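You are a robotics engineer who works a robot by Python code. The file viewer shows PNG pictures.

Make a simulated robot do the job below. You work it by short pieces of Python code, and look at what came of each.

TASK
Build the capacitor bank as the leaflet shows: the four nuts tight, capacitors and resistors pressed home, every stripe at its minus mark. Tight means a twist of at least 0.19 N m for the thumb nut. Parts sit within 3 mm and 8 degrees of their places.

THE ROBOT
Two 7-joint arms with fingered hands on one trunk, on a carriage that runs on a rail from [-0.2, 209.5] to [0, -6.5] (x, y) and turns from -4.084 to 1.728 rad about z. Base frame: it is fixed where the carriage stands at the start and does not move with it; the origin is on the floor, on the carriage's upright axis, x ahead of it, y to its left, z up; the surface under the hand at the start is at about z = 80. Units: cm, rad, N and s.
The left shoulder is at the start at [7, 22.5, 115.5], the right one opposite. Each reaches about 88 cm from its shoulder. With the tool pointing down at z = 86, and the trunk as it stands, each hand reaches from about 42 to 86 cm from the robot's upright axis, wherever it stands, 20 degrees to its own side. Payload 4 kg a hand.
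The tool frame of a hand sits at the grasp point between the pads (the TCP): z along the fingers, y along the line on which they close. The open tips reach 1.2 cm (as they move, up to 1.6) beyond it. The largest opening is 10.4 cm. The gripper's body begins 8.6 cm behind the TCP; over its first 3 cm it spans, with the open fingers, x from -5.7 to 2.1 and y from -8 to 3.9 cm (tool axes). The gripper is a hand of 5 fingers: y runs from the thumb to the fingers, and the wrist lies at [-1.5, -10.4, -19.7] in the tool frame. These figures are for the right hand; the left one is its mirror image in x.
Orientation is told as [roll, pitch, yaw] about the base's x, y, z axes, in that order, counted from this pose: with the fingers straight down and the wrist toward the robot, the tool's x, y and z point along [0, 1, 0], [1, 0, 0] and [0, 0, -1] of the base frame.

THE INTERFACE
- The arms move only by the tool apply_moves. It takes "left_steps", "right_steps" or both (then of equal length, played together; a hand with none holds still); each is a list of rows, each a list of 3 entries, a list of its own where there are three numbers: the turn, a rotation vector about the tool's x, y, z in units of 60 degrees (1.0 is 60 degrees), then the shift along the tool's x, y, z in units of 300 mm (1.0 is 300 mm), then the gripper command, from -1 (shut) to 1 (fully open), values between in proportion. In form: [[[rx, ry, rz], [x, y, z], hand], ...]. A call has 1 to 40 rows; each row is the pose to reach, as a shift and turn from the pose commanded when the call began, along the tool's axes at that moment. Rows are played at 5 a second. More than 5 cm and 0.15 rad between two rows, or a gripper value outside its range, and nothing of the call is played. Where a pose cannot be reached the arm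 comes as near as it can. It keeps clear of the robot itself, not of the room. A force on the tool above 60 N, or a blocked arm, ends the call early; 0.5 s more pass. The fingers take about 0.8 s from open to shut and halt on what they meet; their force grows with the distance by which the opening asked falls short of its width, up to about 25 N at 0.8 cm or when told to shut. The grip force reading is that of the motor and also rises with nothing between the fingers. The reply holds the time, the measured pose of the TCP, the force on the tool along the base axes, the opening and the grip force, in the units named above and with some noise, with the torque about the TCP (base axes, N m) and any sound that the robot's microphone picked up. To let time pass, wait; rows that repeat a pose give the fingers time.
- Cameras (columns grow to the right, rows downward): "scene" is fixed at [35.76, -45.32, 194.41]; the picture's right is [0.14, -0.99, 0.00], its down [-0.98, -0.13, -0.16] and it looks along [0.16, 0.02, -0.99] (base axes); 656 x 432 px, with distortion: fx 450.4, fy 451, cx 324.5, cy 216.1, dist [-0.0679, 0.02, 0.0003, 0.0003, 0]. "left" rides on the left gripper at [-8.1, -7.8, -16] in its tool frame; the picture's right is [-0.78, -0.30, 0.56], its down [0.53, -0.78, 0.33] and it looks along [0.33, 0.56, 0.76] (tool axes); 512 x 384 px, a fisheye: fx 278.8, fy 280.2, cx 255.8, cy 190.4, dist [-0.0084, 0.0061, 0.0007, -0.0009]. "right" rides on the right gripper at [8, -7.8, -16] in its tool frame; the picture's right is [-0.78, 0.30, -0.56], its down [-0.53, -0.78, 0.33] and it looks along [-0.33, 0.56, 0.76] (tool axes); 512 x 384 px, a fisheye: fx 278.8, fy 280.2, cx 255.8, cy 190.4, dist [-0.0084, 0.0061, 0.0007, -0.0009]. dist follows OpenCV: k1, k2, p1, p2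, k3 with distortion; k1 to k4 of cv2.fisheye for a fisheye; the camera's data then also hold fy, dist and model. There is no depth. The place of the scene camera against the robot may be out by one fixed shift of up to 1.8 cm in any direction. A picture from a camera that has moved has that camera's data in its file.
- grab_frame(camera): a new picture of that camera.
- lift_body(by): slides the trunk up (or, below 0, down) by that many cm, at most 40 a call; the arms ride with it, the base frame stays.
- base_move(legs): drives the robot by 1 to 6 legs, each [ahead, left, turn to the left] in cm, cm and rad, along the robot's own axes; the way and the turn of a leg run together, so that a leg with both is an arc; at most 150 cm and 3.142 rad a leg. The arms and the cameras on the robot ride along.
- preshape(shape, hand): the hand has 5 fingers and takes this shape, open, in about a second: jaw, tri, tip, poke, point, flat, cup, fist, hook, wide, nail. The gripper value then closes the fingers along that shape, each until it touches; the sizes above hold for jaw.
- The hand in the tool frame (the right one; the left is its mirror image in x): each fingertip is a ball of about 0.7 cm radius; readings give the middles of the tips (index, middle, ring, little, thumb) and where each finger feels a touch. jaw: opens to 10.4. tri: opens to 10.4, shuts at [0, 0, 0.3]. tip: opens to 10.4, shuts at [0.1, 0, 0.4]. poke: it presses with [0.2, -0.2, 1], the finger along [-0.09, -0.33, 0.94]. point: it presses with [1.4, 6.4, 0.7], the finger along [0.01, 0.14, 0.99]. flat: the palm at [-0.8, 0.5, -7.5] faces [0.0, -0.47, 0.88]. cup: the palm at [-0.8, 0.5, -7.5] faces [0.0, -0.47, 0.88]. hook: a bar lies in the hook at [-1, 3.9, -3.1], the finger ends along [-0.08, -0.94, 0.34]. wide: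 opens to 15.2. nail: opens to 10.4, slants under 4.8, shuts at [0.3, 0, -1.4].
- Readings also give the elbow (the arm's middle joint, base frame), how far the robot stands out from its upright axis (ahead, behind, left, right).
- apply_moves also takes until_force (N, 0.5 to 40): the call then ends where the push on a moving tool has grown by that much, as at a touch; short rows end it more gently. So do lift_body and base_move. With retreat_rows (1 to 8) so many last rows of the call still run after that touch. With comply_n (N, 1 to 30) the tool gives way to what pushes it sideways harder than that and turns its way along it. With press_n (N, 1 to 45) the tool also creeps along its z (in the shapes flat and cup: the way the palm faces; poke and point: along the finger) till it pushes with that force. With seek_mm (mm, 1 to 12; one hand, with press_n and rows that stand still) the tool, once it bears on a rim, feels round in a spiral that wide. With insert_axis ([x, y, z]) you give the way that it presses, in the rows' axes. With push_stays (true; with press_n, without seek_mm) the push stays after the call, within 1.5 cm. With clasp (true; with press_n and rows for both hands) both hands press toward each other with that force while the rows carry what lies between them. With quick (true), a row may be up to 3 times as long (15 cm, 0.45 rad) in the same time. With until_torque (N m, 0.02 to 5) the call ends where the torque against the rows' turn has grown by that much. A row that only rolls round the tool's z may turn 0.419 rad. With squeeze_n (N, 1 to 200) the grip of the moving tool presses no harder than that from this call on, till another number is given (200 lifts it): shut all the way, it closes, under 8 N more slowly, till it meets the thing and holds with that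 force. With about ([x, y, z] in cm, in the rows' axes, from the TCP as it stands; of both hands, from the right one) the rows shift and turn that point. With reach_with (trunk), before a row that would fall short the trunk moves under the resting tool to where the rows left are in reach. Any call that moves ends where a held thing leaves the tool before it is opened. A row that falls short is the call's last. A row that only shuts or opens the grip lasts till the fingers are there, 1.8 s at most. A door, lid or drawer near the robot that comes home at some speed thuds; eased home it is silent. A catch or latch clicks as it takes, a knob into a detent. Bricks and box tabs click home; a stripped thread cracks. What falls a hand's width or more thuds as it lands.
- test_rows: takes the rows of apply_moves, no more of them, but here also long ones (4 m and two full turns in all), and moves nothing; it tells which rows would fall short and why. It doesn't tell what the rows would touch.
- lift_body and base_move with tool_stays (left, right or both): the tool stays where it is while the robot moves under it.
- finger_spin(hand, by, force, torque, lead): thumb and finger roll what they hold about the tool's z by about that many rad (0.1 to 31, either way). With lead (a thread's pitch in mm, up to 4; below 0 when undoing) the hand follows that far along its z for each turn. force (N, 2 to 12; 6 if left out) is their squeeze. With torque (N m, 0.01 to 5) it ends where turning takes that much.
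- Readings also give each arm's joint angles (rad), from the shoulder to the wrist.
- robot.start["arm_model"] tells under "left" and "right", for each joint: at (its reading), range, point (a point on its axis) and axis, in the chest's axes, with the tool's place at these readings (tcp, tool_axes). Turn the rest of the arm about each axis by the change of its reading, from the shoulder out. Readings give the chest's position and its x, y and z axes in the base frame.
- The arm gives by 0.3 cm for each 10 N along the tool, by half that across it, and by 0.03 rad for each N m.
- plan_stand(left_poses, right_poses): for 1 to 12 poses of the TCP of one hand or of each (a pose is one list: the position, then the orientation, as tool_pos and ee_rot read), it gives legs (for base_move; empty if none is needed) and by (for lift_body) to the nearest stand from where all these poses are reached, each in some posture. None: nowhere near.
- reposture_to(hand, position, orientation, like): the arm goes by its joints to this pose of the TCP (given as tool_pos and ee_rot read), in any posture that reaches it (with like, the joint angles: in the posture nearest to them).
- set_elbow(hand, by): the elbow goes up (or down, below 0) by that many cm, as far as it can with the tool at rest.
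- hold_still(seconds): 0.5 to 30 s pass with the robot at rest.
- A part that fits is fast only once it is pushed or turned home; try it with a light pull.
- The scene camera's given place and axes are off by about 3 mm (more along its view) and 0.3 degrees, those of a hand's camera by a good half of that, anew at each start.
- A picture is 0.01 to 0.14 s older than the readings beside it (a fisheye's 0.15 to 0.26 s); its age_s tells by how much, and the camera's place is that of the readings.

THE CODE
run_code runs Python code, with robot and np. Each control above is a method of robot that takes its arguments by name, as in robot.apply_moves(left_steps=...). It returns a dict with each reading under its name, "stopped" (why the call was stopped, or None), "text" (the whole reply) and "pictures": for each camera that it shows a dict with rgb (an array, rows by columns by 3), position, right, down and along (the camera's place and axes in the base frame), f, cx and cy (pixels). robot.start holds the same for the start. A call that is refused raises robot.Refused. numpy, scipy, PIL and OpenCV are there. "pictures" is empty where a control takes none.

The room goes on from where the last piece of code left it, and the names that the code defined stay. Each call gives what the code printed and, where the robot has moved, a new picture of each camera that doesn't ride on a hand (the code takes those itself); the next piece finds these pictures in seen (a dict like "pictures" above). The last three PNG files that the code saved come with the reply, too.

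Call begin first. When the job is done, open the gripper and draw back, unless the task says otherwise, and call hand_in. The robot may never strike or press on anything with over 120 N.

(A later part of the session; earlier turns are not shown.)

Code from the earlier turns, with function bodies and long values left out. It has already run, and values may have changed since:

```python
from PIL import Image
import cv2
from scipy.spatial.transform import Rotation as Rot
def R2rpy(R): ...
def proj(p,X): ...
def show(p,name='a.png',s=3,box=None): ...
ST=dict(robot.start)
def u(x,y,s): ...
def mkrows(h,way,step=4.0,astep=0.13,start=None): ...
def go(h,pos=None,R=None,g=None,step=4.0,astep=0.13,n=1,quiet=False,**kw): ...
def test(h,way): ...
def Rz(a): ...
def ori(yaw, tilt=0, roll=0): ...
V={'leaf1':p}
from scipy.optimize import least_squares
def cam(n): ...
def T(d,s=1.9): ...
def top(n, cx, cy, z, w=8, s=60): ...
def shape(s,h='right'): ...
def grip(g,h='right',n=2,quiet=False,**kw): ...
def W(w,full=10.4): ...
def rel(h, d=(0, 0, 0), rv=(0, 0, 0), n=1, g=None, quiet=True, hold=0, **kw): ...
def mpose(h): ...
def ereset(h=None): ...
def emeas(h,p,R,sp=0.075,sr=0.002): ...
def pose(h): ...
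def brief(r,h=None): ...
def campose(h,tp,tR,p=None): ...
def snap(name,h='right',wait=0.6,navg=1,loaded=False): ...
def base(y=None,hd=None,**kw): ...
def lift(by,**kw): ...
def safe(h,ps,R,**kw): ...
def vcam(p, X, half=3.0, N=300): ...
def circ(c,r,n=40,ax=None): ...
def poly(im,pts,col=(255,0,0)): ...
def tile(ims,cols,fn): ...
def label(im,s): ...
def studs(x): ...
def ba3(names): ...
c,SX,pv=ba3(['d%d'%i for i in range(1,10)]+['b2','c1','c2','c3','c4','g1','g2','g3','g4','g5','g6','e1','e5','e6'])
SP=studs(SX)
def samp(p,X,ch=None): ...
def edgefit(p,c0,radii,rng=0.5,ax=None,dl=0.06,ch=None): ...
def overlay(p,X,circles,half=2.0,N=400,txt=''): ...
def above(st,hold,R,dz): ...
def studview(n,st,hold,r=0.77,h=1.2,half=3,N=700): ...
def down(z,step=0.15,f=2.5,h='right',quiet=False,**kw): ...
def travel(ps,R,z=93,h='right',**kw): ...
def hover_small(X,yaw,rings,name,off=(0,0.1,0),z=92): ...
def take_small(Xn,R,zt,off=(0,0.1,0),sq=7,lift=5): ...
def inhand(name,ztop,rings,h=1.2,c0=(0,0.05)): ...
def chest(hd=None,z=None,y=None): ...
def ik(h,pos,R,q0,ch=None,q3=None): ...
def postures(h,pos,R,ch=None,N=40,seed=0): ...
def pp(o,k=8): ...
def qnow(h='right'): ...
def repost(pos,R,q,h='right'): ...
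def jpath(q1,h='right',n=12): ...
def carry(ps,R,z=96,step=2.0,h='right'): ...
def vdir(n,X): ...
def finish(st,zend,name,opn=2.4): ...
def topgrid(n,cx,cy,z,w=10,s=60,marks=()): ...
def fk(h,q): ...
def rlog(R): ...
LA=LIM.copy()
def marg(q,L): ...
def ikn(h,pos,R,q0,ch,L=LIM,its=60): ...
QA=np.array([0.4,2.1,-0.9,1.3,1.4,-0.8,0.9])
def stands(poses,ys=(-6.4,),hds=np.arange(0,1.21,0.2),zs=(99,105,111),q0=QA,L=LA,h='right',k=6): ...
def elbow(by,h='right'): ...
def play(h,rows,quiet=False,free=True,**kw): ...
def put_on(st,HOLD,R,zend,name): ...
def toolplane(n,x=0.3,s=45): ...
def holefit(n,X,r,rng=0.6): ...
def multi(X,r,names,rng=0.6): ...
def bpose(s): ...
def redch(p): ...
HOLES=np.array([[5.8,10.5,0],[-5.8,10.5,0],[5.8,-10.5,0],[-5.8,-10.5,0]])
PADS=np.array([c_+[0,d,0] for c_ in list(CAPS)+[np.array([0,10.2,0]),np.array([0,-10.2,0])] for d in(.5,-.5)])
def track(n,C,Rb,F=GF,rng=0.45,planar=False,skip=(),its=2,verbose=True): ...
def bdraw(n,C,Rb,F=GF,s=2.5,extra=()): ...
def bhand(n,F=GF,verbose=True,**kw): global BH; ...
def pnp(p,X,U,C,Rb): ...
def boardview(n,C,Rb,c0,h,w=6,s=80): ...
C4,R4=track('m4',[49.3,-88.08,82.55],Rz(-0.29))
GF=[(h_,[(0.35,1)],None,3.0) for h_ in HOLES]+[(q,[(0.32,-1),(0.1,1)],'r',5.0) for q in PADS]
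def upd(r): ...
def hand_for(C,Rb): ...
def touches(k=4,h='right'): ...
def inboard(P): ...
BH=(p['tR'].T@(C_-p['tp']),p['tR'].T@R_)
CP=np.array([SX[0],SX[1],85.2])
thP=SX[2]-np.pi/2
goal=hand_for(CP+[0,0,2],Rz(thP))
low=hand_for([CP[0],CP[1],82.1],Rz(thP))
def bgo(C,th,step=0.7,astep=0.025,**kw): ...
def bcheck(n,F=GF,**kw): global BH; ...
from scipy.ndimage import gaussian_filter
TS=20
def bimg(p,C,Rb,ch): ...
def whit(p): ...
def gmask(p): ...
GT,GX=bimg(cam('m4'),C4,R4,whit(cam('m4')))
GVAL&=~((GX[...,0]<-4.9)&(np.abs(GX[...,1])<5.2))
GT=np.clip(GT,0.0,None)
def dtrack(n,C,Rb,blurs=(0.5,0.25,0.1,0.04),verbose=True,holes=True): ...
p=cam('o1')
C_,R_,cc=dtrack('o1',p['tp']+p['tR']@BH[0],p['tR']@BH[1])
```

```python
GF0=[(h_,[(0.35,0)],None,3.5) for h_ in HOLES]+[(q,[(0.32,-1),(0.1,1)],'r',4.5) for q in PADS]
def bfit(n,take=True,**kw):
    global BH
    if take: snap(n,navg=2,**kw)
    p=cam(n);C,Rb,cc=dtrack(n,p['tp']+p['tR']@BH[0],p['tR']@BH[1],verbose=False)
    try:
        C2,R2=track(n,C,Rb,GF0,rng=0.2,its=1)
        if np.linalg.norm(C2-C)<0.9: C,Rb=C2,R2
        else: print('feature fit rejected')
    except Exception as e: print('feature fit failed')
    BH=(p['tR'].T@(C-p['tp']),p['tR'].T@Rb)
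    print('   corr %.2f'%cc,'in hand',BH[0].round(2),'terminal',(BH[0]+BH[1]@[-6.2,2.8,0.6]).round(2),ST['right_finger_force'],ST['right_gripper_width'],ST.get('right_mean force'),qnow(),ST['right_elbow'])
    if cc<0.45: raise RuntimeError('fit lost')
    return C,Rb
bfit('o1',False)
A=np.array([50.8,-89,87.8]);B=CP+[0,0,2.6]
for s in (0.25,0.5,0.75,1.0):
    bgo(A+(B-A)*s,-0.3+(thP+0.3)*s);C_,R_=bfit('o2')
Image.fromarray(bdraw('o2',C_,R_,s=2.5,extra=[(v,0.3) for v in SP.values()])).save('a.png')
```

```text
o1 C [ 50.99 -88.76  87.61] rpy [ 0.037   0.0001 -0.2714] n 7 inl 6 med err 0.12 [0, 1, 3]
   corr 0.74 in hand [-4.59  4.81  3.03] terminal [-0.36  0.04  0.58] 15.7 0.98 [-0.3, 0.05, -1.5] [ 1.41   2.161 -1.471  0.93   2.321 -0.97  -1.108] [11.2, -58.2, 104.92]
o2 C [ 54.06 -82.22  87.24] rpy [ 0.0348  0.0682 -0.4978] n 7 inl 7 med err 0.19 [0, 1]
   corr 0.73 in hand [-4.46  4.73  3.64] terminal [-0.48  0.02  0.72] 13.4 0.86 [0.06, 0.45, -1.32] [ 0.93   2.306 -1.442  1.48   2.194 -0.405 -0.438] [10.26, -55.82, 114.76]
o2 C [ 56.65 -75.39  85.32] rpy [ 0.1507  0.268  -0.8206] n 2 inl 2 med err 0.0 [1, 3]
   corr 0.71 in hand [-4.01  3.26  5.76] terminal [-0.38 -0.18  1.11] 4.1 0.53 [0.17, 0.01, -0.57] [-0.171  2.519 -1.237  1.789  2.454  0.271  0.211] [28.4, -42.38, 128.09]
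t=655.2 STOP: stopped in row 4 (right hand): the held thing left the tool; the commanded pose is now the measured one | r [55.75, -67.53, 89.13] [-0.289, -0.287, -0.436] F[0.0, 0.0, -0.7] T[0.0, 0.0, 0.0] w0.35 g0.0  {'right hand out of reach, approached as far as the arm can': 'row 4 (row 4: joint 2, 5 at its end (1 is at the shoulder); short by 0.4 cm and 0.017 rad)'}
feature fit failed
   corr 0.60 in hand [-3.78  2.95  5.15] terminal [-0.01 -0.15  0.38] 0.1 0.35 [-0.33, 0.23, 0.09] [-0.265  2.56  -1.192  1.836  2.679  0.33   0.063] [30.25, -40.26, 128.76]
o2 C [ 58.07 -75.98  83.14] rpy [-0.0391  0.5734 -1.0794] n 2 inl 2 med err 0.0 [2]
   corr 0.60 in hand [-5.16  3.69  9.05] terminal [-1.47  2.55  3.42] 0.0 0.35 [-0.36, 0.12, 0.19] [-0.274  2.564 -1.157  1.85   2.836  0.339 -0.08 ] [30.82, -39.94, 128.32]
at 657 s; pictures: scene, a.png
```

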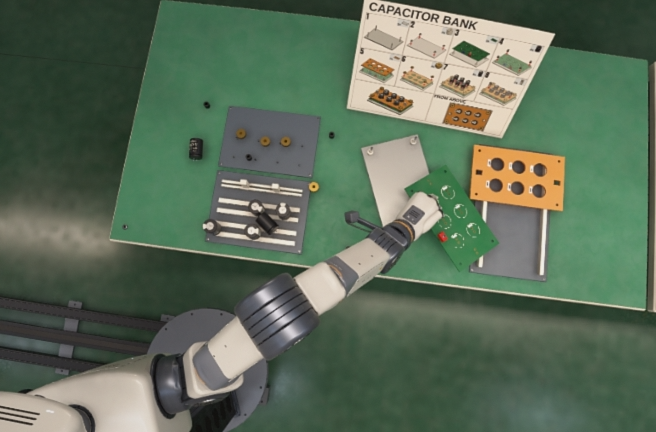

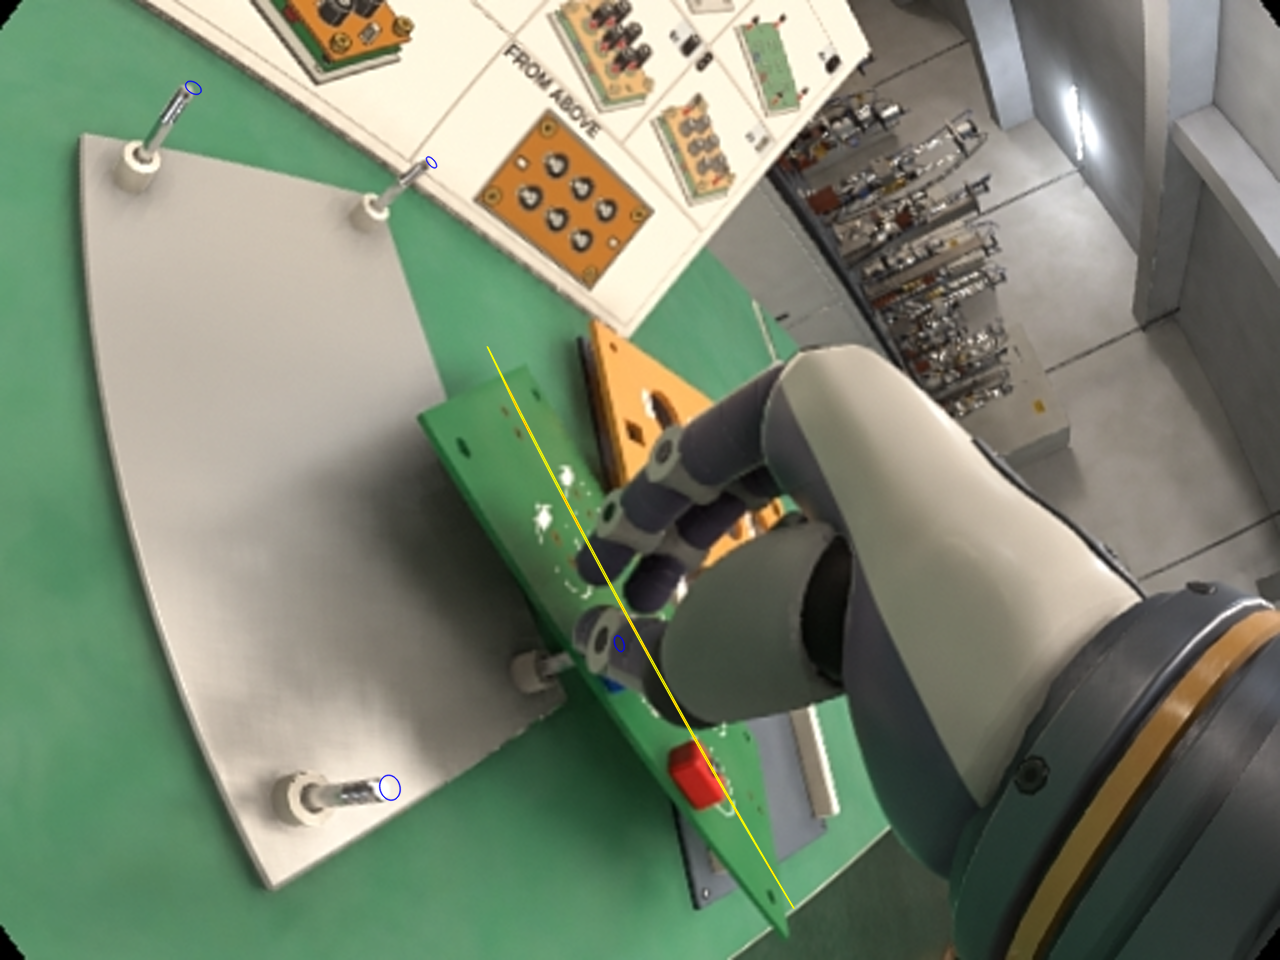

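```python
ereset('right');print(qnow(),pose('right'))
grip(W(3.0),n=3,quiet=True)
p0,R_=pose('right')
print(test('right',[(p0+[2,-1,4],R_),([60,-70,95],ori(-0.9))])['text'])
```

```text
[-0.274  2.564 -1.157  1.85   2.836  0.339 -0.08 ] (array([ 56.39, -66.77,  88.97]), array([[ 0.4927826 ,  0.86154972,  0.12205487],
       [ 0.82324445, -0.41617595, -0.38609085],
       [-0.28184016,  0.29073985, -0.9143503 ]]))
right hand would fall short: row 1, 2 (row 1: joint 2, 5 at its end (1 is at the shoulder); short by 3.5 cm and 0.0 rad; another posture of the arm reaches the last pose; with reach_with the robot looks for a place from which the rows are in reach)
right fingertips at the last pose, as now bent (base frame): [[61.9, -71.3, 94.7], [60.6, -72.3, 94.7], [57.5, -71.0, 100.7], [56.6, -71.7, 101.2], [58.5, -68.2, 94.8]]
at 658 s; pictures: scene
```

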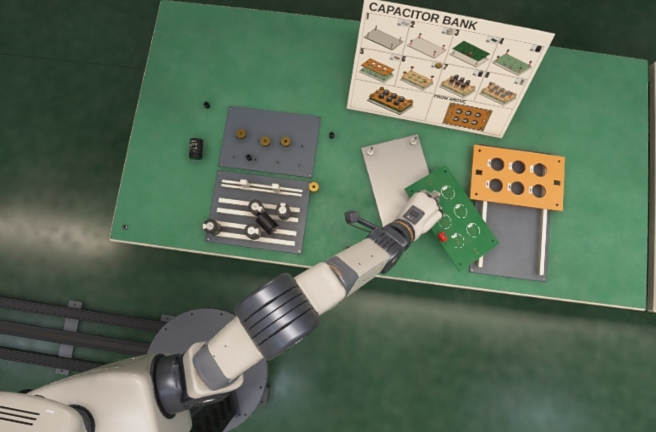

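```python
lift(15)
tgt=np.array([55,-72,106]);Rn=ori(-0.9)
q,e,el=ikn('right',tgt,Rn,QA,chest(),LA);print(q.round(2),e,el.round(0));jp=jpath(q);print(jp[:,:3].round(0).tolist())
if jp[:,2].min()>97 and jp[:,0].max()<72:
    repost(tgt,Rn,q);lift(-12);snap('p1',navg=2);show(V['p1'],'a.png',2.5)
```

```text
t=660.7 | l [27.56, 44.08, 120.27] [0.0, 0.002, 0.691] F[-1.2, 0.2, -0.7] T[0.03, 0.0, 0.02] w10.38 g0.1 | r [56.29, -66.84, 103.92] [-0.299, -0.295, -0.45] F[-0.1, 0.9, -0.3] T[0.02, -0.02, 0.02] w2.97 g0.1  
[0.12, -6.43, 116.91]
[ 0.8   2.13 -1.07  1.44  1.49 -0.97  0.87] 9.345725659102099e-16 [ 17. -56. 129.]
[[56.0, -67.0, 104.0], [57.0, -66.0, 103.0], [57.0, -65.0, 103.0], [57.0, -64.0, 103.0], [57.0, -64.0, 103.0], [57.0, -64.0, 103.0], [56.0, -65.0, 103.0], [56.0, -66.0, 104.0], [56.0, -67.0, 104.0], [56.0, -69.0, 105.0], [55.0, -70.0, 105.0], [55.0, -72.0, 106.0]]
t=664.0 | r [55.01, -71.97, 106.06] [0.005, 0.003, -0.904] F[-0.6, -0.4, -0.8] T[0.01, 0.01, 0.02] w2.97 g0.0  
[0.799, 2.121, -1.072, 1.44, 1.491, -0.972, 0.871] [16.42, -56.44, 129.2]
t=666.6 | l [27.59, 44.17, 108.15] [0.0, 0.002, 0.691] F[0.6, 0.1, 0.0] T[0.03, -0.01, -0.02] w10.38 g0.1 | r [54.88, -72.01, 94.04] [0.005, 0.001, -0.904] F[-0.4, 0.4, 0.7] T[0.03, 0.0, 0.0] w2.97 g0.1  
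[-0.05, -6.45, 105.34]
at 668 s; pictures: scene, a.png
```

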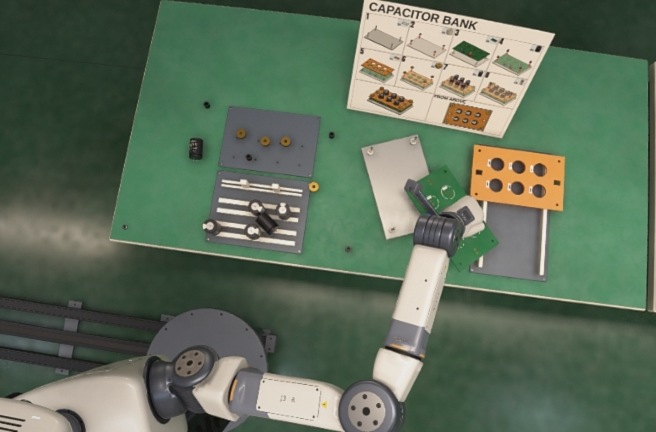

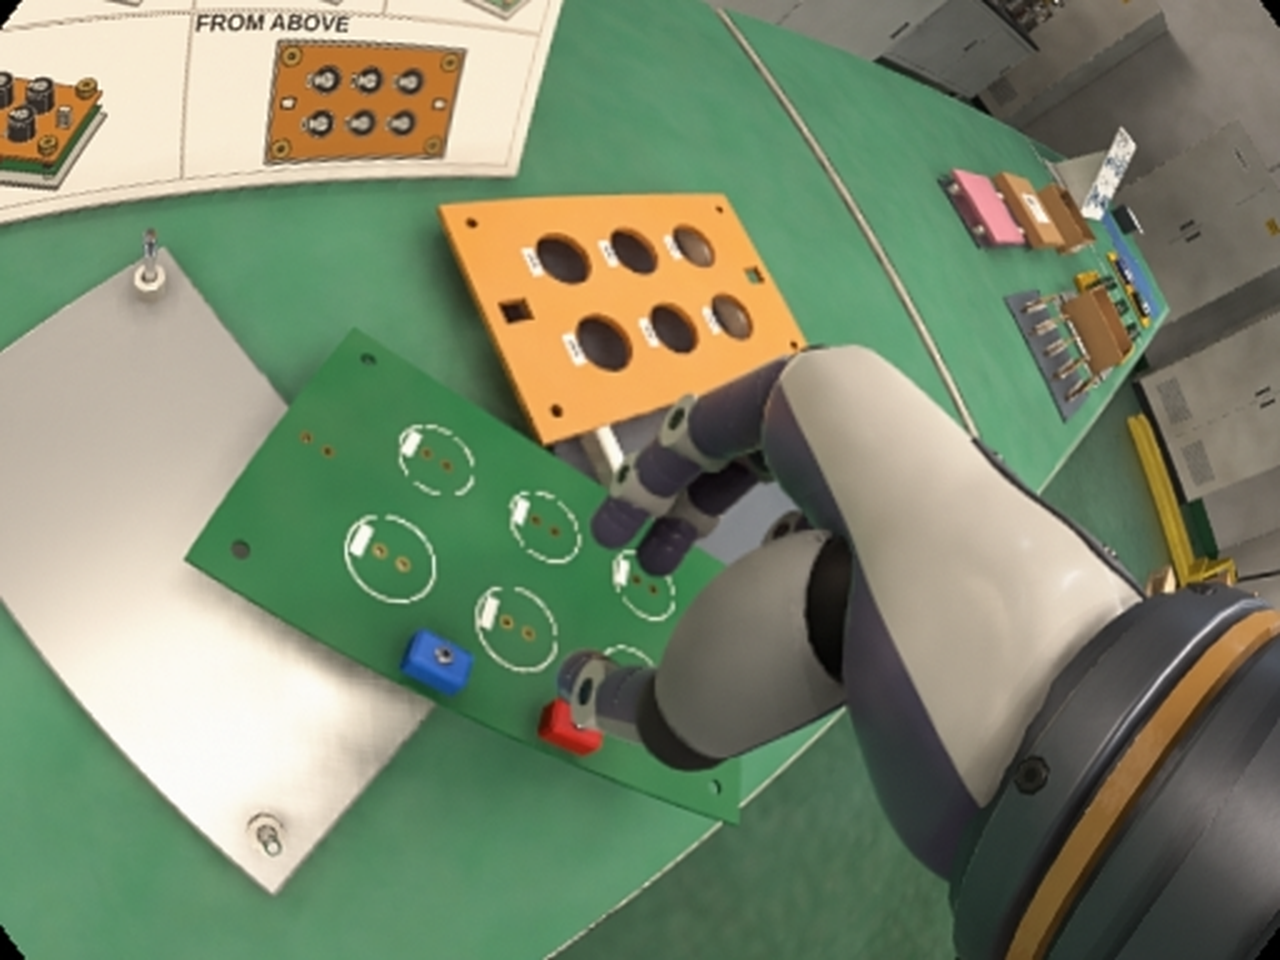

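```python
p=cam('p1')
U=np.array([u(*q,2.5) for q in [(368,358),(240,549),(714,787),(306,437),(328,451),(379,551),(402,564),(636,579)]]);X=np.array([HOLES[0],HOLES[1],HOLES[3],PADS[12],PADS[13],PADS[6],PADS[7],PADS[4]])
C_,R_=pnp(p,X,U,np.array([57,-75,84.]),Rz(-0.8));CG,RG=track('p1',C_,R_,GF0,rng=0.25)
for q in [[7.2,11.9,0],[7.2,-11.9,0],[-7.2,-11.9,0],[-7.2,11.9,0],[-6.2,2.8,0],[-6.2,-2.8,0]]: print(q,(CG+RG@q).round(2))
print('stud in board',RG.T@(SP['BR']-CG))
ims=[]
for k in('TR','BL'):
    im,to,_=vcam(p,SP[k]-[0,0,2],3,400);poly(im,to(circ(SP[k],0.3)));ims.append(im)
tile(ims,2,'a.png')
```

```text
pnp rms 0.13
p1 C [ 57.08 -74.84  84.62] rpy [ 0.0037  0.3056 -0.8768] n 14 inl 13 med err 0.19 [0, 1, 3]
[7.2, 11.9, 0] [ 70.62 -72.51  82.5 ]
[7.2, -11.9, 0] [ 52.31 -87.72  82.41]
[-7.2, -11.9, 0] [ 43.53 -77.16  86.75]
[-7.2, 11.9, 0] [ 61.84 -61.96  86.83]
[-6.2, 2.8, 0] [ 55.45 -68.5   86.5 ]
[-6.2, -2.8, 0] [ 51.14 -72.08  86.48]
stud in board [-2.99326222  1.61092113 -0.30156351]
at 668 s; pictures: a.png
```

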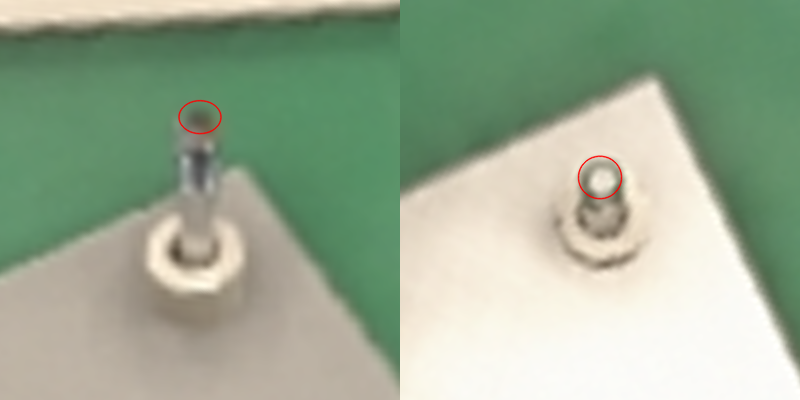

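```python
def gpose(C,Rb,tr=0.16,off=(-6.25,2.78,0.95)):
    return C+Rb@np.array(off),Rb@ori(0,tr)
ps,R=gpose(CG,RG);print(ps,R2rpy(R))
print(test('right',[(ps+RG@[0,0,3.5],R),(ps,R),gpose(CP+[0,0,2],Rz(thP)),gpose(CP-[0,0,3.1],Rz(thP))])['text'])
grip(W(3.0),quiet=True)
go('right',ps+RG@[0,0,3.5],R,step=0.6,astep=0.04,quiet=True);print(qnow(),ST['right_elbow'])
snap('p2',navg=2);C_,R_,cc=dtrack('p2',CG,RG);C_,R_=track('p2',CG,RG,GF0,rng=0.25)
Image.fromarray(bdraw('p2',C_,R_,s=2)).save('a.png')
```

```text
[ 55.58383905 -68.702081    87.41758084] [ 0.00354444  0.14562095 -0.87735281]
every row is in reach
right fingertips at the last pose, as now bent (base frame): [[65.8, -57.2, 83.0], [64.2, -57.8, 83.0], [61.3, -54.8, 88.5], [60.2, -55.1, 88.9], [63.4, -53.3, 82.4]]
[ 0.792  2.023 -1.056  1.374  1.56  -1.056  0.801] [19.32, -56.87, 115.57]
p2 C [ 57.09 -74.78  84.61] rpy [ 0.0025  0.3016 -0.8768] corr 0.8 pts 36917
p2 C [ 57.09 -74.79  84.65] rpy [-0.0025  0.3043 -0.8794] n 11 inl 11 med err 0.11 [0, 1, 3]
at 671 s; pictures: scene, a.png
```

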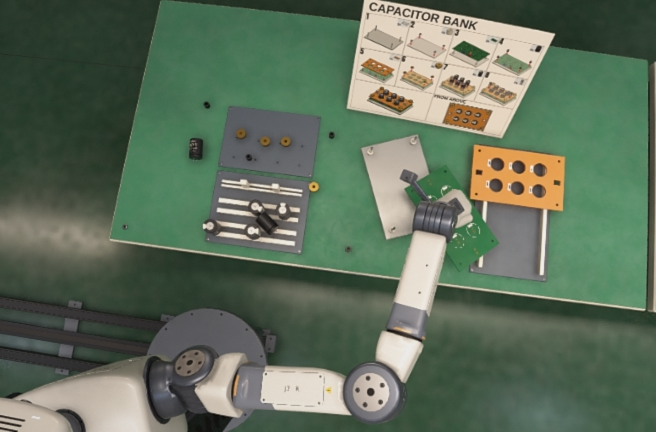

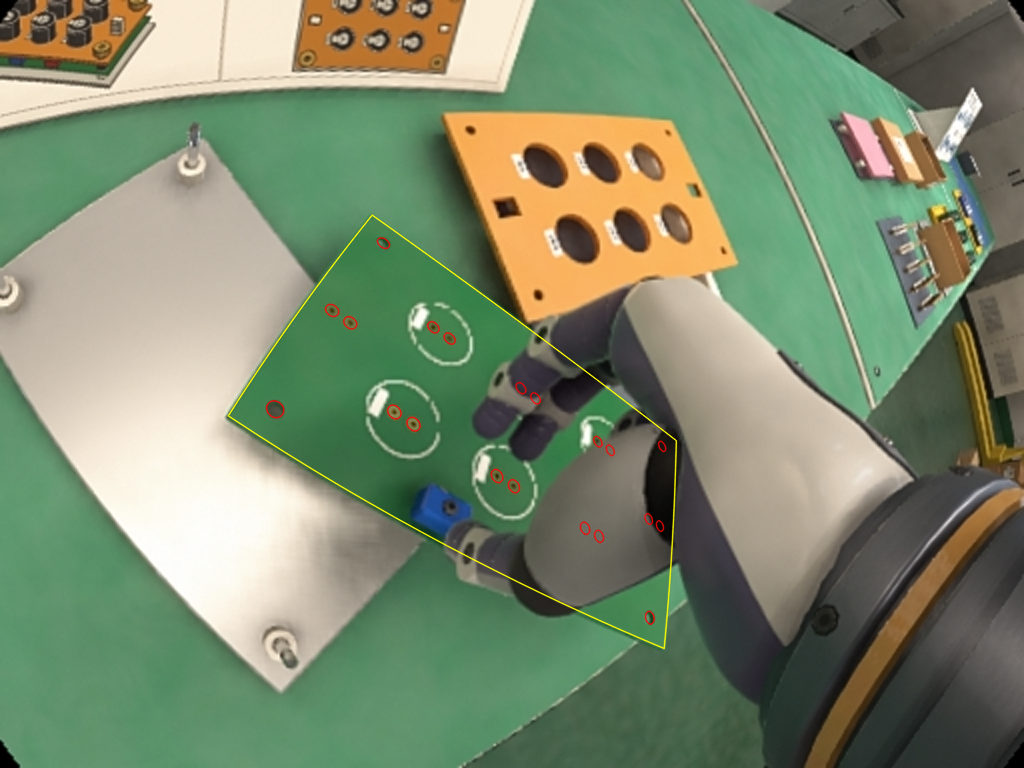

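```python
CG,RG=C_,Rot.from_matrix([R_,RG]).mean().as_matrix()
ps,R=gpose(CG,RG)
r=go('right',ps,R,step=0.3,until_force=2)
snap('p3',navg=2);C_,R_=track('p3',CG,RG,GF0,rng=0.25);p=cam('p3');print('TCP in board',R_.T@(p['tp']-C_));BH=(p['tR'].T@(C_-p['tp']),p['tR'].T@R_)
r=grip(-1,n=4,squeeze_n=7)
r=grip(-1,n=4,squeeze_n=20)
C_,R_=bfit('p4');print(inboard(touches(3)[[0,1,4]]))
tile([vcam(cam('p4'),cam('p4')['tp'],3,500)[0]],1,'a.png')
```

```text
t=673.8 | r [55.64, -68.69, 87.48] [0.005, 0.146, -0.881] F[0.0, -0.3, 0.8] T[0.04, 0.0, 0.01] w2.97 g0.0  
p3 C [ 57.13 -74.84  84.66] rpy [ 0.0004  0.3011 -0.876 ] n 10 inl 9 med err 0.14 [0, 1]
TCP in board [-6.24860123  2.78187824  0.95339727]
w 0.82 f 7.4 [[0.84, 1.14, 0.42], [-0.91, 1.12, 0.47], [-2.44, -0.67, -6.14], [-3.5, -0.71, -6.69], [-0.02, -1.39, 0.38]] [0.1, -0.7, 1.1] {'right_touch': [[1.01, 0.67, 0.65], [-0.93, 0.59, 0.4], None, None, [0.05, -0.79, 0.46]]}
w 0.6 f 20.1 [[0.9, 1.0, 0.43], [-0.43, 0.99, 0.27], [-2.52, -0.37, -6.54], [-3.76, -0.56, -6.99], [0.11, -1.3, 0.3]] [-0.9, -0.6, -0.3] {'right_touch': [[1.01, 0.59, 0.41], [-0.53, 0.67, 0.45], None, None, [0.18, -0.9, 0.33]]}
p4 C [ 57.39 -74.67  84.66] rpy [ 0.0677  0.2479 -0.8339] n 9 inl 9 med err 0.12 [0, 1]
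   corr 0.76 in hand [-2.43  6.06  1.92] terminal [ 0.05 -0.15  0.53] 19.4 0.59 [0.0, -1.15, 0.64] [ 0.799  2.026 -1.148  1.433  1.545 -0.977  0.876] [18.79, -57.08, 115.59]
[[-5.35  3.65  0.67]
 [-5.52  1.79  0.87]
 [-6.85  2.88  0.74]]
at 679 s; pictures: scene, a.png
```

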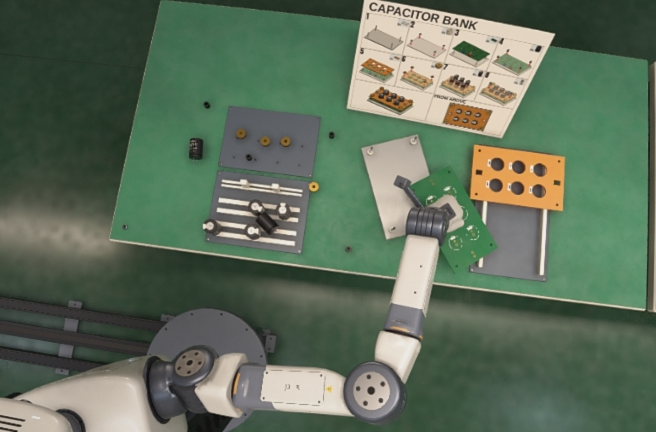

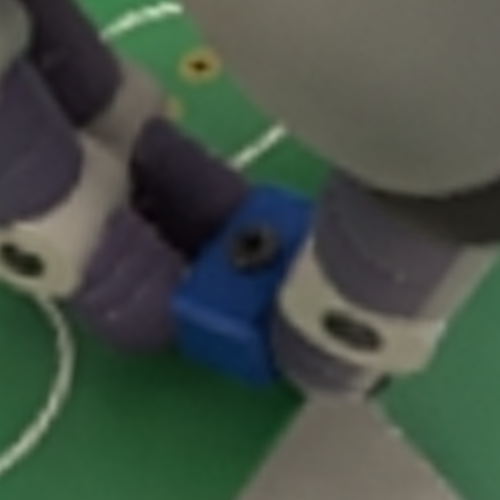

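```python
CG,RG=C_,R_
d=-RG[:,0]*0.6+np.array([0,0,0.25]);rel('right',d,n=5)
C_,R_=bfit('p5')
th=np.arctan2(R_[1,0],R_[0,0]);ps,R=hand_for([C_[0]+0.2,C_[1],86.1],Rz(th));go('right',ps,R,step=0.15,astep=0.02,quiet=True)
C_,R_=bfit('p6');C_,R_=bfit('p6',wait=2);print(inboard(touches(3)[[0,1,4]]))
```

```text
p5 C [ 56.18 -74.4   84.94] rpy [ 0.0423  0.2831 -0.9372] n 7 inl 7 med err 0.1 [0, 1, 3]
   corr 0.77 in hand [-3.18  5.75  2.07] terminal [-0.08 -0.13  0.5 ] 20.5 0.72 [0.76, -0.43, -0.42] [ 0.803  2.046 -1.148  1.464  1.543 -0.979  0.89 ] [18.66, -56.88, 115.64]
p6 C [ 56.21 -78.55  81.55] rpy [ 0.2768 -0.0348 -1.0058] n 5 inl 3 med err 0.37 [3]
   corr 0.59 in hand [-5.68  8.2   7.08] terminal [-2.47  2.53  5.02] 14.1 0.56 [-0.05, -0.02, -1.36] [ 0.761  2.121 -1.222  1.728  1.068 -0.85   1.349] [17.13, -56.23, 117.69]
p6 C [ 54.78 -75.21  84.54] rpy [ 0.0981  0.0839 -1.1681] n 6 inl 4 med err 0.4 []
   corr 0.74 in hand [-4.84  5.13  3.62] terminal [-0.59  0.29  1.33] 13.6 0.53 [0.14, -0.01, -1.33] [ 0.761  2.121 -1.222  1.728  1.068 -0.85   1.349] [17.13, -56.23, 117.69]
[[-6.43  4.15  1.22]
 [-6.05  2.9   1.57]
 [-7.47  2.94  1.09]]
at 689 s; pictures: scene
```

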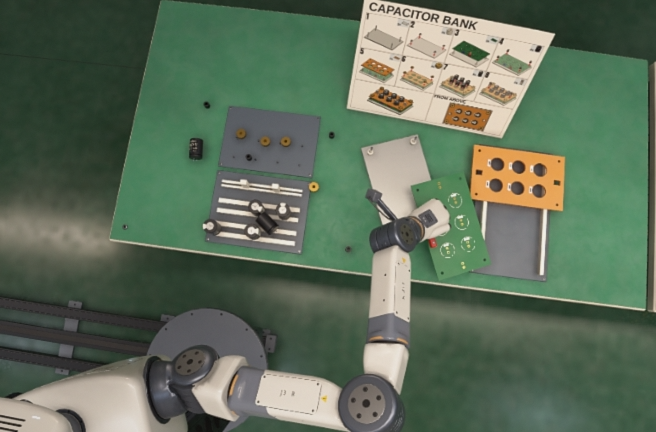

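```python
show(V['p6'],'a.png',2.5);brief(ST,'right');print(ST['right_fingertips'])
```

```text
t=688.9 | r [55.16, -67.71, 87.19] [-0.06, -0.129, -0.873] F[0.3, 0.3, -1.1] T[0.07, -0.04, 0.0] w0.66 g14.0  {'right_mean force': [-0.03, -0.28, -1.37], 'right_touch': [[0.7, 0.58, 0.5], [-0.67, 0.68, 0.49], None, None, [-0.22, -0.74, 0.5]]}
[[0.79, 0.72, 0.24], [-0.79, 0.88, 0.59], [-2.52, -0.37, -6.54], [-3.76, -0.56, -6.99], [0.05, -1.2, 0.22]]
at 689 s; pictures: a.png
```

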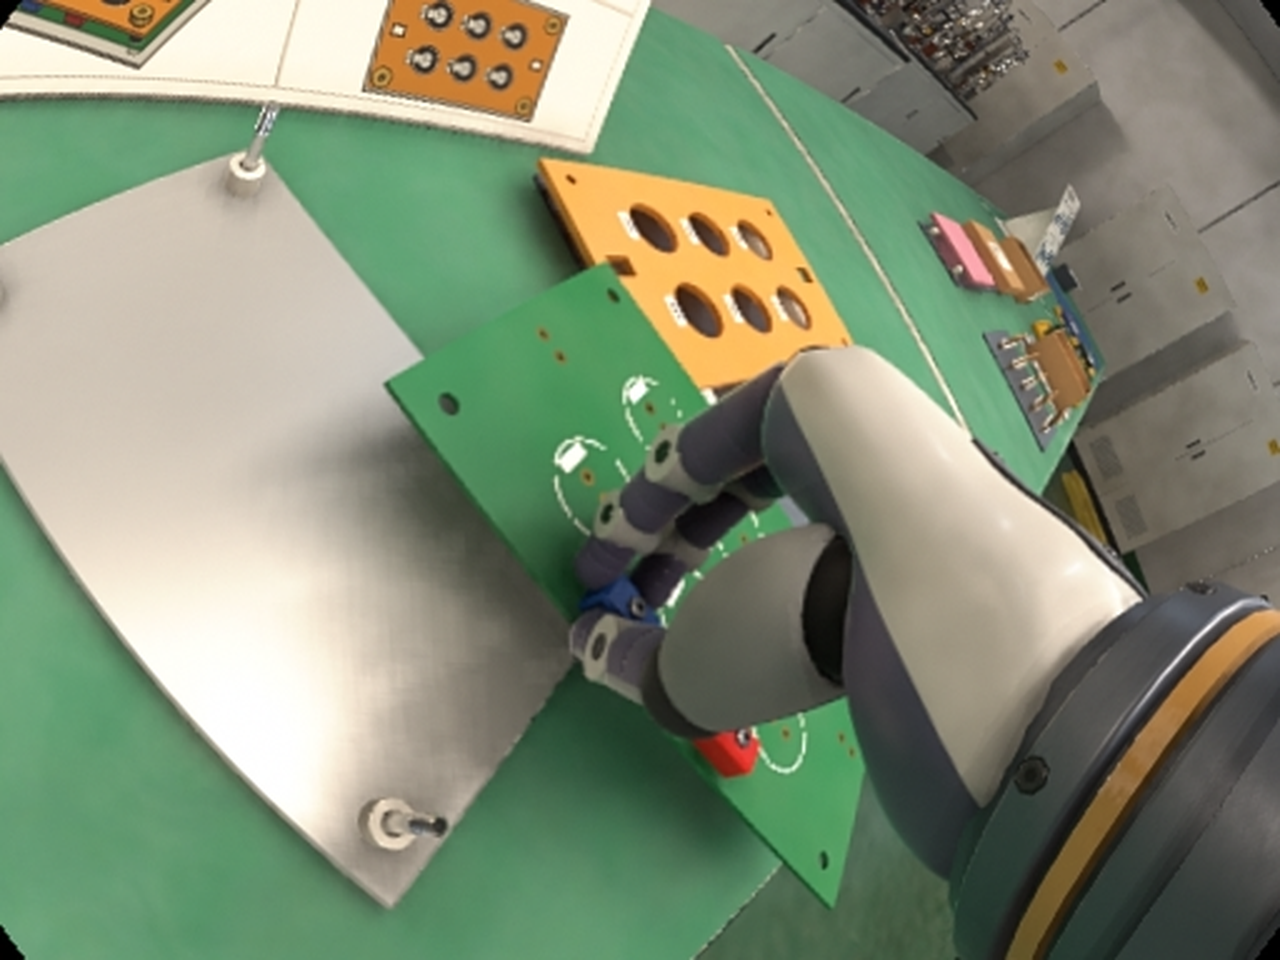

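```python
p=cam('p6')
U=np.array([u(*q,2.5) for q in [(613,295),(449,403),(824,860),(543,334),(560,356),(587,477),(651,408),(786,734),(842,737)]]);X=np.array([HOLES[0],HOLES[1],HOLES[3],PADS[12],PADS[13],PADS[6],PADS[0],PADS[11],PADS[14]])
C_,R_=pnp(p,X,U,np.array([54.5,-74.5,85.]),Rz(-1.17));C_,R_=track('p6',C_,R_,GF0,rng=0.15,its=1);BH=(p['tR'].T@(C_-p['tp']),p['tR'].T@R_);print(BH[0],BH[0]+BH[1]@[-6.2,2.8,0.6],'stud',R_.T@(SP['BR']-C_))
Rb=Rz(thP)@Rot.from_euler('xyz',[0.01,-0.03,0]).as_matrix()
way=[hand_for([C_[0],C_[1],87.1],Rb),hand_for(CP+[0,0,1.9],Rb),hand_for(CP+[0,0,1.3],Rb)]
rows=mkrows('right',[way[0]],0.3,0.02);n0=len(rows)
p_a,R_a=way[0];p_b=way[1][0]
rows=mkrows('right',[way[0]+(None,10)]+[(p_a+(p_b-p_a)*(0.5-0.5*np.cos(np.pi*s)),R_a) for s in np.linspace(0,1,27)[1:]],2,0.1);print(len(rows))
print(robot.test_rows(right_steps=rows)['text'].split('\n')[0])
r=play('right',rows)
snap('p7',navg=1,wait=0.5);show(V['p7'],'a.png',2.5);print(qnow())
```

```text
pnp rms 0.18
p6 C [ 54.5  -74.61  85.09] rpy [ 0.0736  0.1137 -1.1953] n 10 inl 10 med err 0.14 [0, 1, 3]
[-4.70714505  4.56941597  2.97679634] [-0.31961947 -0.08909279  0.59186123] stud [-2.14682923  2.90459612 -0.31066734]
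36
every row is in reach
t=696.6 | r [64.47, -55.07, 88.03] [-0.168, -0.249, -0.846] F[0.3, 0.3, -1.4] T[0.1, 0.0, 0.01] w0.61 g19.9  {'right_touch': [[0.88, 0.67, 0.72], [-0.77, 0.61, 0.23], None, None, [-0.18, -0.85, 0.71]]}
[ 0.682  1.717 -0.812  1.782  0.738 -1.44   1.447]
at 697 s; pictures: scene, a.png
```

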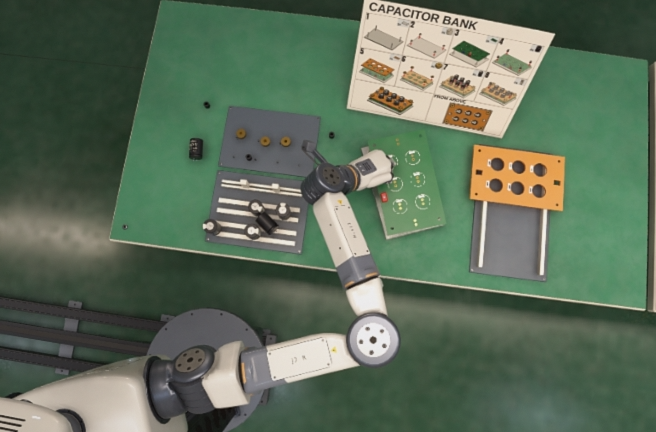

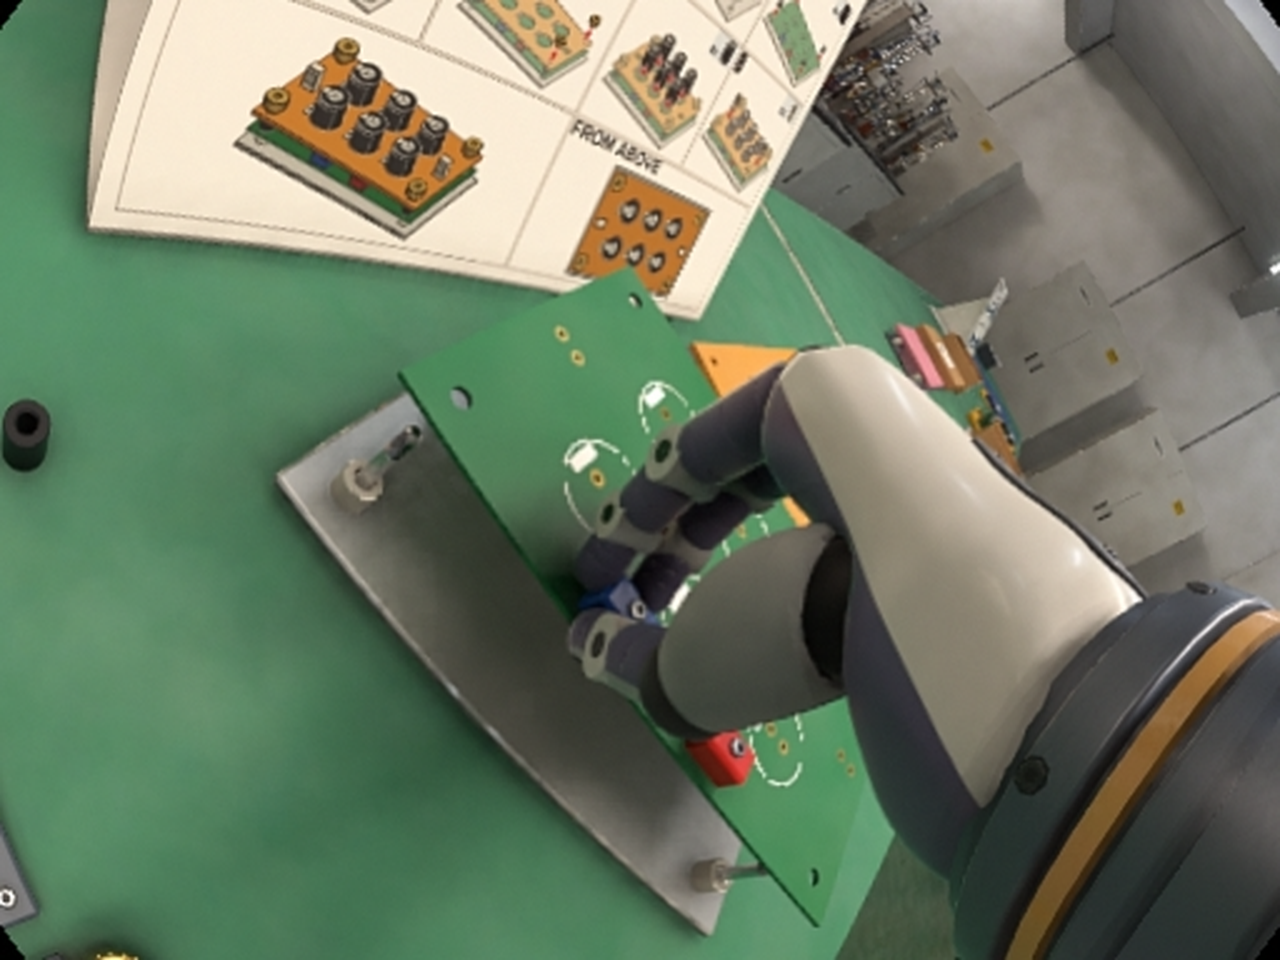

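```python
p=cam('p7')
U=np.array([u(*q,2.5) for q in [(635,300),(461,397),(814,877),(562,334),(577,357),(598,478),(667,413),(783,747),(841,756),(850,771)]]);X=np.array([HOLES[0],HOLES[1],HOLES[3],PADS[12],PADS[13],PADS[6],PADS[0],PADS[11],PADS[14],PADS[15]])
C_,R_=pnp(p,X,U,CP+[0,0,1.9],Rz(thP));C_,R_=track('p7',C_,R_,GF0,rng=0.15,its=1);BH=(p['tR'].T@(C_-p['tp']),p['tR'].T@R_);print(BH[0],BH[0]+BH[1]@[-6.2,2.8,0.6])
ps,R=hand_for(CP+[0,0,0.9],Rz(thP));go('right',ps,R,step=0.15,astep=0.015,quiet=True)
def bfit2(n,**kw):
    global BH
    snap(n,navg=2,**kw);p=cam(n);C,Rb=track(n,p['tp']+p['tR']@BH[0],p['tR']@BH[1],GF0,rng=0.4)
    BH=(p['tR'].T@(C-p['tp']),p['tR'].T@Rb);print('  ',BH[0].round(2),(BH[0]+BH[1]@[-6.2,2.8,0.6]).round(2),ST['right_finger_force'],ST.get('right_mean force'))
    print('   hole-stud',[(C+Rb@h_-SP[k]).round(2).tolist() for h_,k in zip(HOLES,['TR','TL','BR','BL'])]);return C,Rb
C_,R_=bfit2('p8')
Image.fromarray(bdraw('p8',C_,R_,s=2.5,extra=[(v,0.3) for v in SP.values()]+[(v-[0,0,3.35],0.7) for v in SP.values()])).save('a.png')
```

```text
pnp rms 0.22
p7 C [ 63.6  -62.22  87.22] rpy [ 0.0335 -0.0673 -1.2447] n 12 inl 10 med err 0.13 [1]
[-5.02555981  4.32126156  2.82967491] [-0.35099971 -0.13179064  0.60283547]
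p8 C [ 64.26 -62.62  85.97] rpy [-0.0145 -0.0913 -1.1711] n 3 inl 3 med err 0.0 [0, 1]
   [-5.07  4.7   3.02] [-0.35  0.04  1.38] 19.3 [0.03, -0.05, -1.75]
   hole-stud [[0.26, -0.12, 1.11], [0.09, -0.28, 0.05], [0.4, -0.47, 1.41], [0.22, -0.62, 0.35]]
at 699 s; pictures: scene, a.png
```

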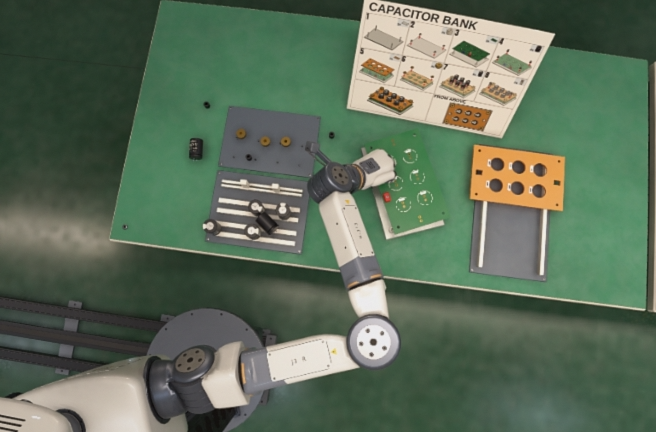

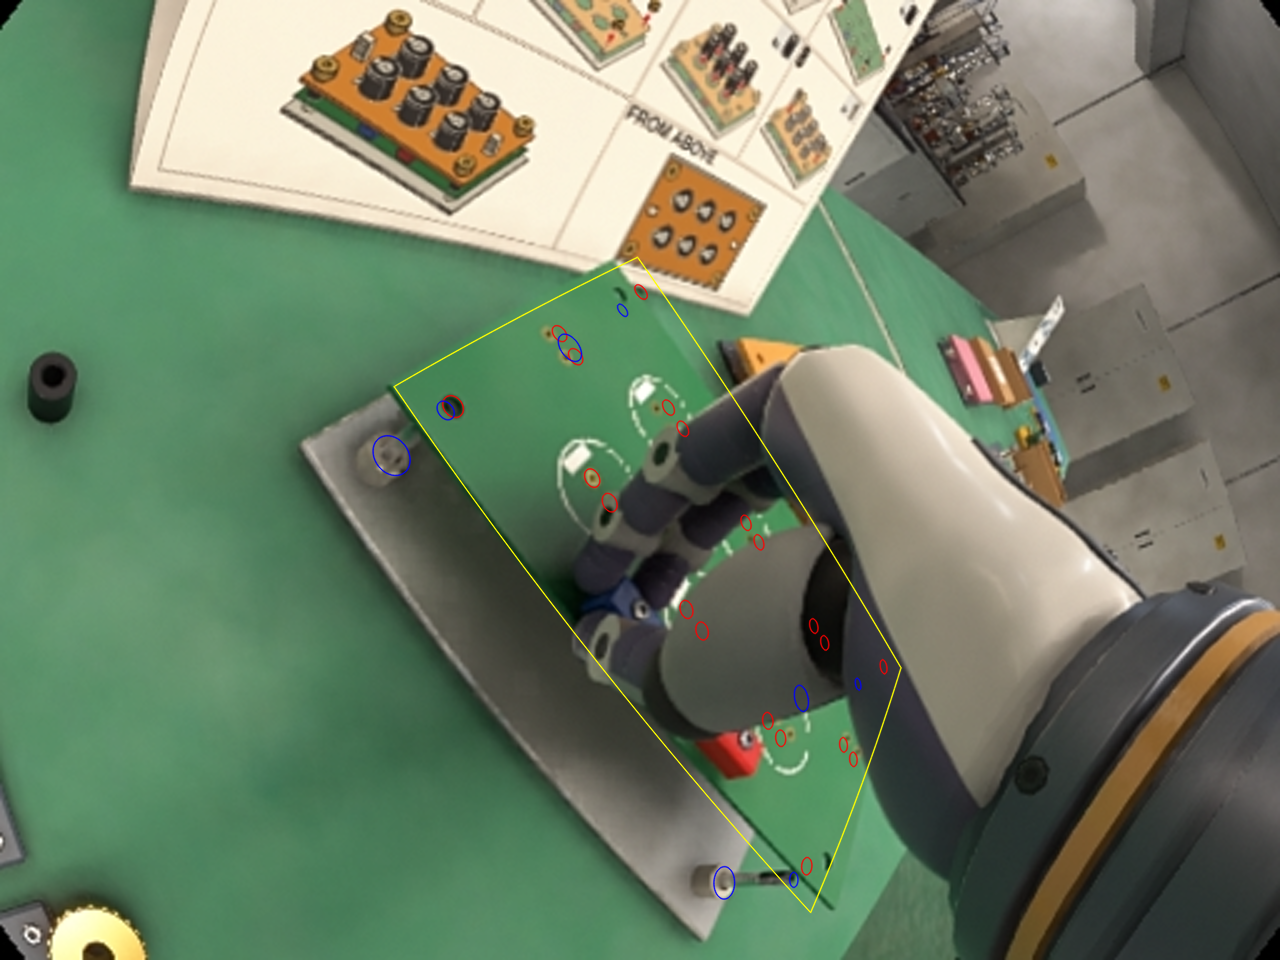

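```python
p=cam('p8')
U=np.array([u(*q,2.5) for q in [(620,297),(451,405),(827,862),(548,333),(566,357),(592,478),(657,409),(790,735),(846,738)]]);X=np.array([HOLES[0],HOLES[1],HOLES[3],PADS[12],PADS[13],PADS[6],PADS[0],PADS[11],PADS[14]])
C_,R_=pnp(p,X,U,CP+[0,0,0.9],Rz(thP));print(C_,Rot.from_matrix(R_).as_euler('xyz'));C_,R_=track('p8',C_,R_,GF0,rng=0.15,its=1);BH=(p['tR'].T@(C_-p['tp']),p['tR'].T@R_);print(BH[0],BH[0]+BH[1]@[-6.2,2.8,0.6])
def hs(C,Rb): print('   hole-stud',[(C+Rb@h_-SP[k]).round(2).tolist() for h_,k in zip(HOLES,['TR','TL','BR','BL'])])
hs(C_,R_)
TERM=np.array([-6.2,2.8,0.6])
def bfit3(n,take=True,**kw):
    global BH
    if take: snap(n,navg=2,**kw)
    p=cam(n);C0_,R0_=p['tp']+p['tR']@BH[0],p['tR']@BH[1];Tm=C0_+R0_@TERM
    w=whit(p);m=gmask(p);bg=cv2.medianBlur((w*100).clip(0,255).astype(np.uint8),21)/100;wi=np.clip(w-bg,0,None)*m
    Y=C0_+GX@R0_.T;vis=samp(p,Y,m.astype(float))>0.99;sel=GVAL&vis&(GT>0.12);Xs=GX[sel][::3];Ws=GT[sel][::3];ib=gaussian_filter(wi,1.2);best=(-1,)
    for a in np.arange(-0.06,0.061,0.02):
        for b in np.arange(-0.09,0.091,0.03):
            for c_ in np.arange(-0.1,0.101,0.0125):
                Rn=R0_@Rot.from_rotvec([a,b,c_]).as_matrix();Cn=Tm-Rn@TERM;s=(samp(p,Cn+Xs@Rn.T,ib)*Ws).mean()
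                if s>best[0]: best=(s,Cn,Rn)
    C,Rb,cc=dtrack(n,best[1],best[2],blurs=(0.2,0.1,0.05),verbose=False)
    C,Rb=track(n,C,Rb,GF0,rng=0.15,its=2)
    BH=(p['tR'].T@(C-p['tp']),p['tR'].T@Rb);print('   corr %.2f'%cc,BH[0].round(2),(BH[0]+BH[1]@TERM).round(2),ST['right_finger_force'],ST.get('right_mean force'));hs(C,Rb)
    return C,Rb
bfit3('p8',False);
```

```text
pnp rms 0.3
[ 64.32724041 -62.36166556  86.0939747 ] [-0.02779661  0.01398021 -1.14135447]
p8 C [ 64.34 -62.38  86.1 ] rpy [-0.0223  0.0092 -1.1352] n 10 inl 9 med err 0.19 [0, 1]
[-4.87300071  4.60846731  2.83812791] [-0.43751054 -0.08804404  0.62245464]
   hole-stud [[0.39, 0.54, 0.57], [-0.19, 0.26, 0.67], [0.84, -0.52, 1.04], [0.27, -0.8, 1.14]]
p8 C [ 64.34 -62.38  86.09] rpy [-0.0227  0.0082 -1.1357] n 10 inl 9 med err 0.2 [0, 1]
   corr 0.77 [-4.87  4.61  2.84] [-0.44 -0.08  0.64] 19.3 [0.03, -0.05, -1.75]
   hole-stud [[0.39, 0.53, 0.56], [-0.18, 0.25, 0.66], [0.84, -0.52, 1.04], [0.27, -0.8, 1.14]]
at 699 s; pictures: none, as the robot has not moved
```

```python
ps,R=hand_for(CP+[0,0,0.65],Rz(thP));go('right',ps,R,step=0.12,astep=0.012,quiet=True)
C_,R_=bfit3('p9')
ps,R=hand_for(CP+[0,0,0.15],Rz(thP));r=go('right',ps,R,step=0.08,astep=0.01,until_force=2.5)
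C_,R_=bfit3('p10')
Image.fromarray(bdraw('p10',C_,R_,s=2.5,extra=[(v,0.3) for v in SP.values()])).save('a.png')
```

```text
p9 C [ 64.04 -62.23  85.87] rpy [ 0.0002  0.0022 -1.1833] n 11 inl 9 med err 0.18 [0, 1]
   corr 0.77 [-4.87  4.62  2.85] [-0.45 -0.09  0.63] 19.9 [-0.02, -0.04, -1.22]
   hole-stud [[0.04, 0.1, 0.62], [-0.03, 0.05, 0.65], [0.08, -0.03, 0.62], [0.02, -0.08, 0.64]]
t=703.3 | r [64.66, -55.01, 86.63] [-0.153, -0.193, -0.848] F[1.0, 0.0, -2.0] T[0.08, -0.06, 0.0] w0.51 g20.2  {'right_touch': [[0.7, 0.48, 0.59], [-1.0, 0.68, 0.29], None, None, [-0.3, -0.78, 0.45]]}
p10 C [ 63.93 -62.24  85.48] rpy [-0.0078 -0.0068 -1.1979] n 12 inl 11 med err 0.22 [0, 1, 3]
   corr 0.77 [-4.95  4.62  2.77] [-0.47 -0.07  0.61] 20.0 [0.79, 0.36, -1.56]
   hole-stud [[-0.1, -0.07, 0.19], [-0.0, -0.06, 0.11], [-0.17, 0.08, 0.36], [-0.07, 0.09, 0.28]]
at 704 s; pictures: scene, a.png
```

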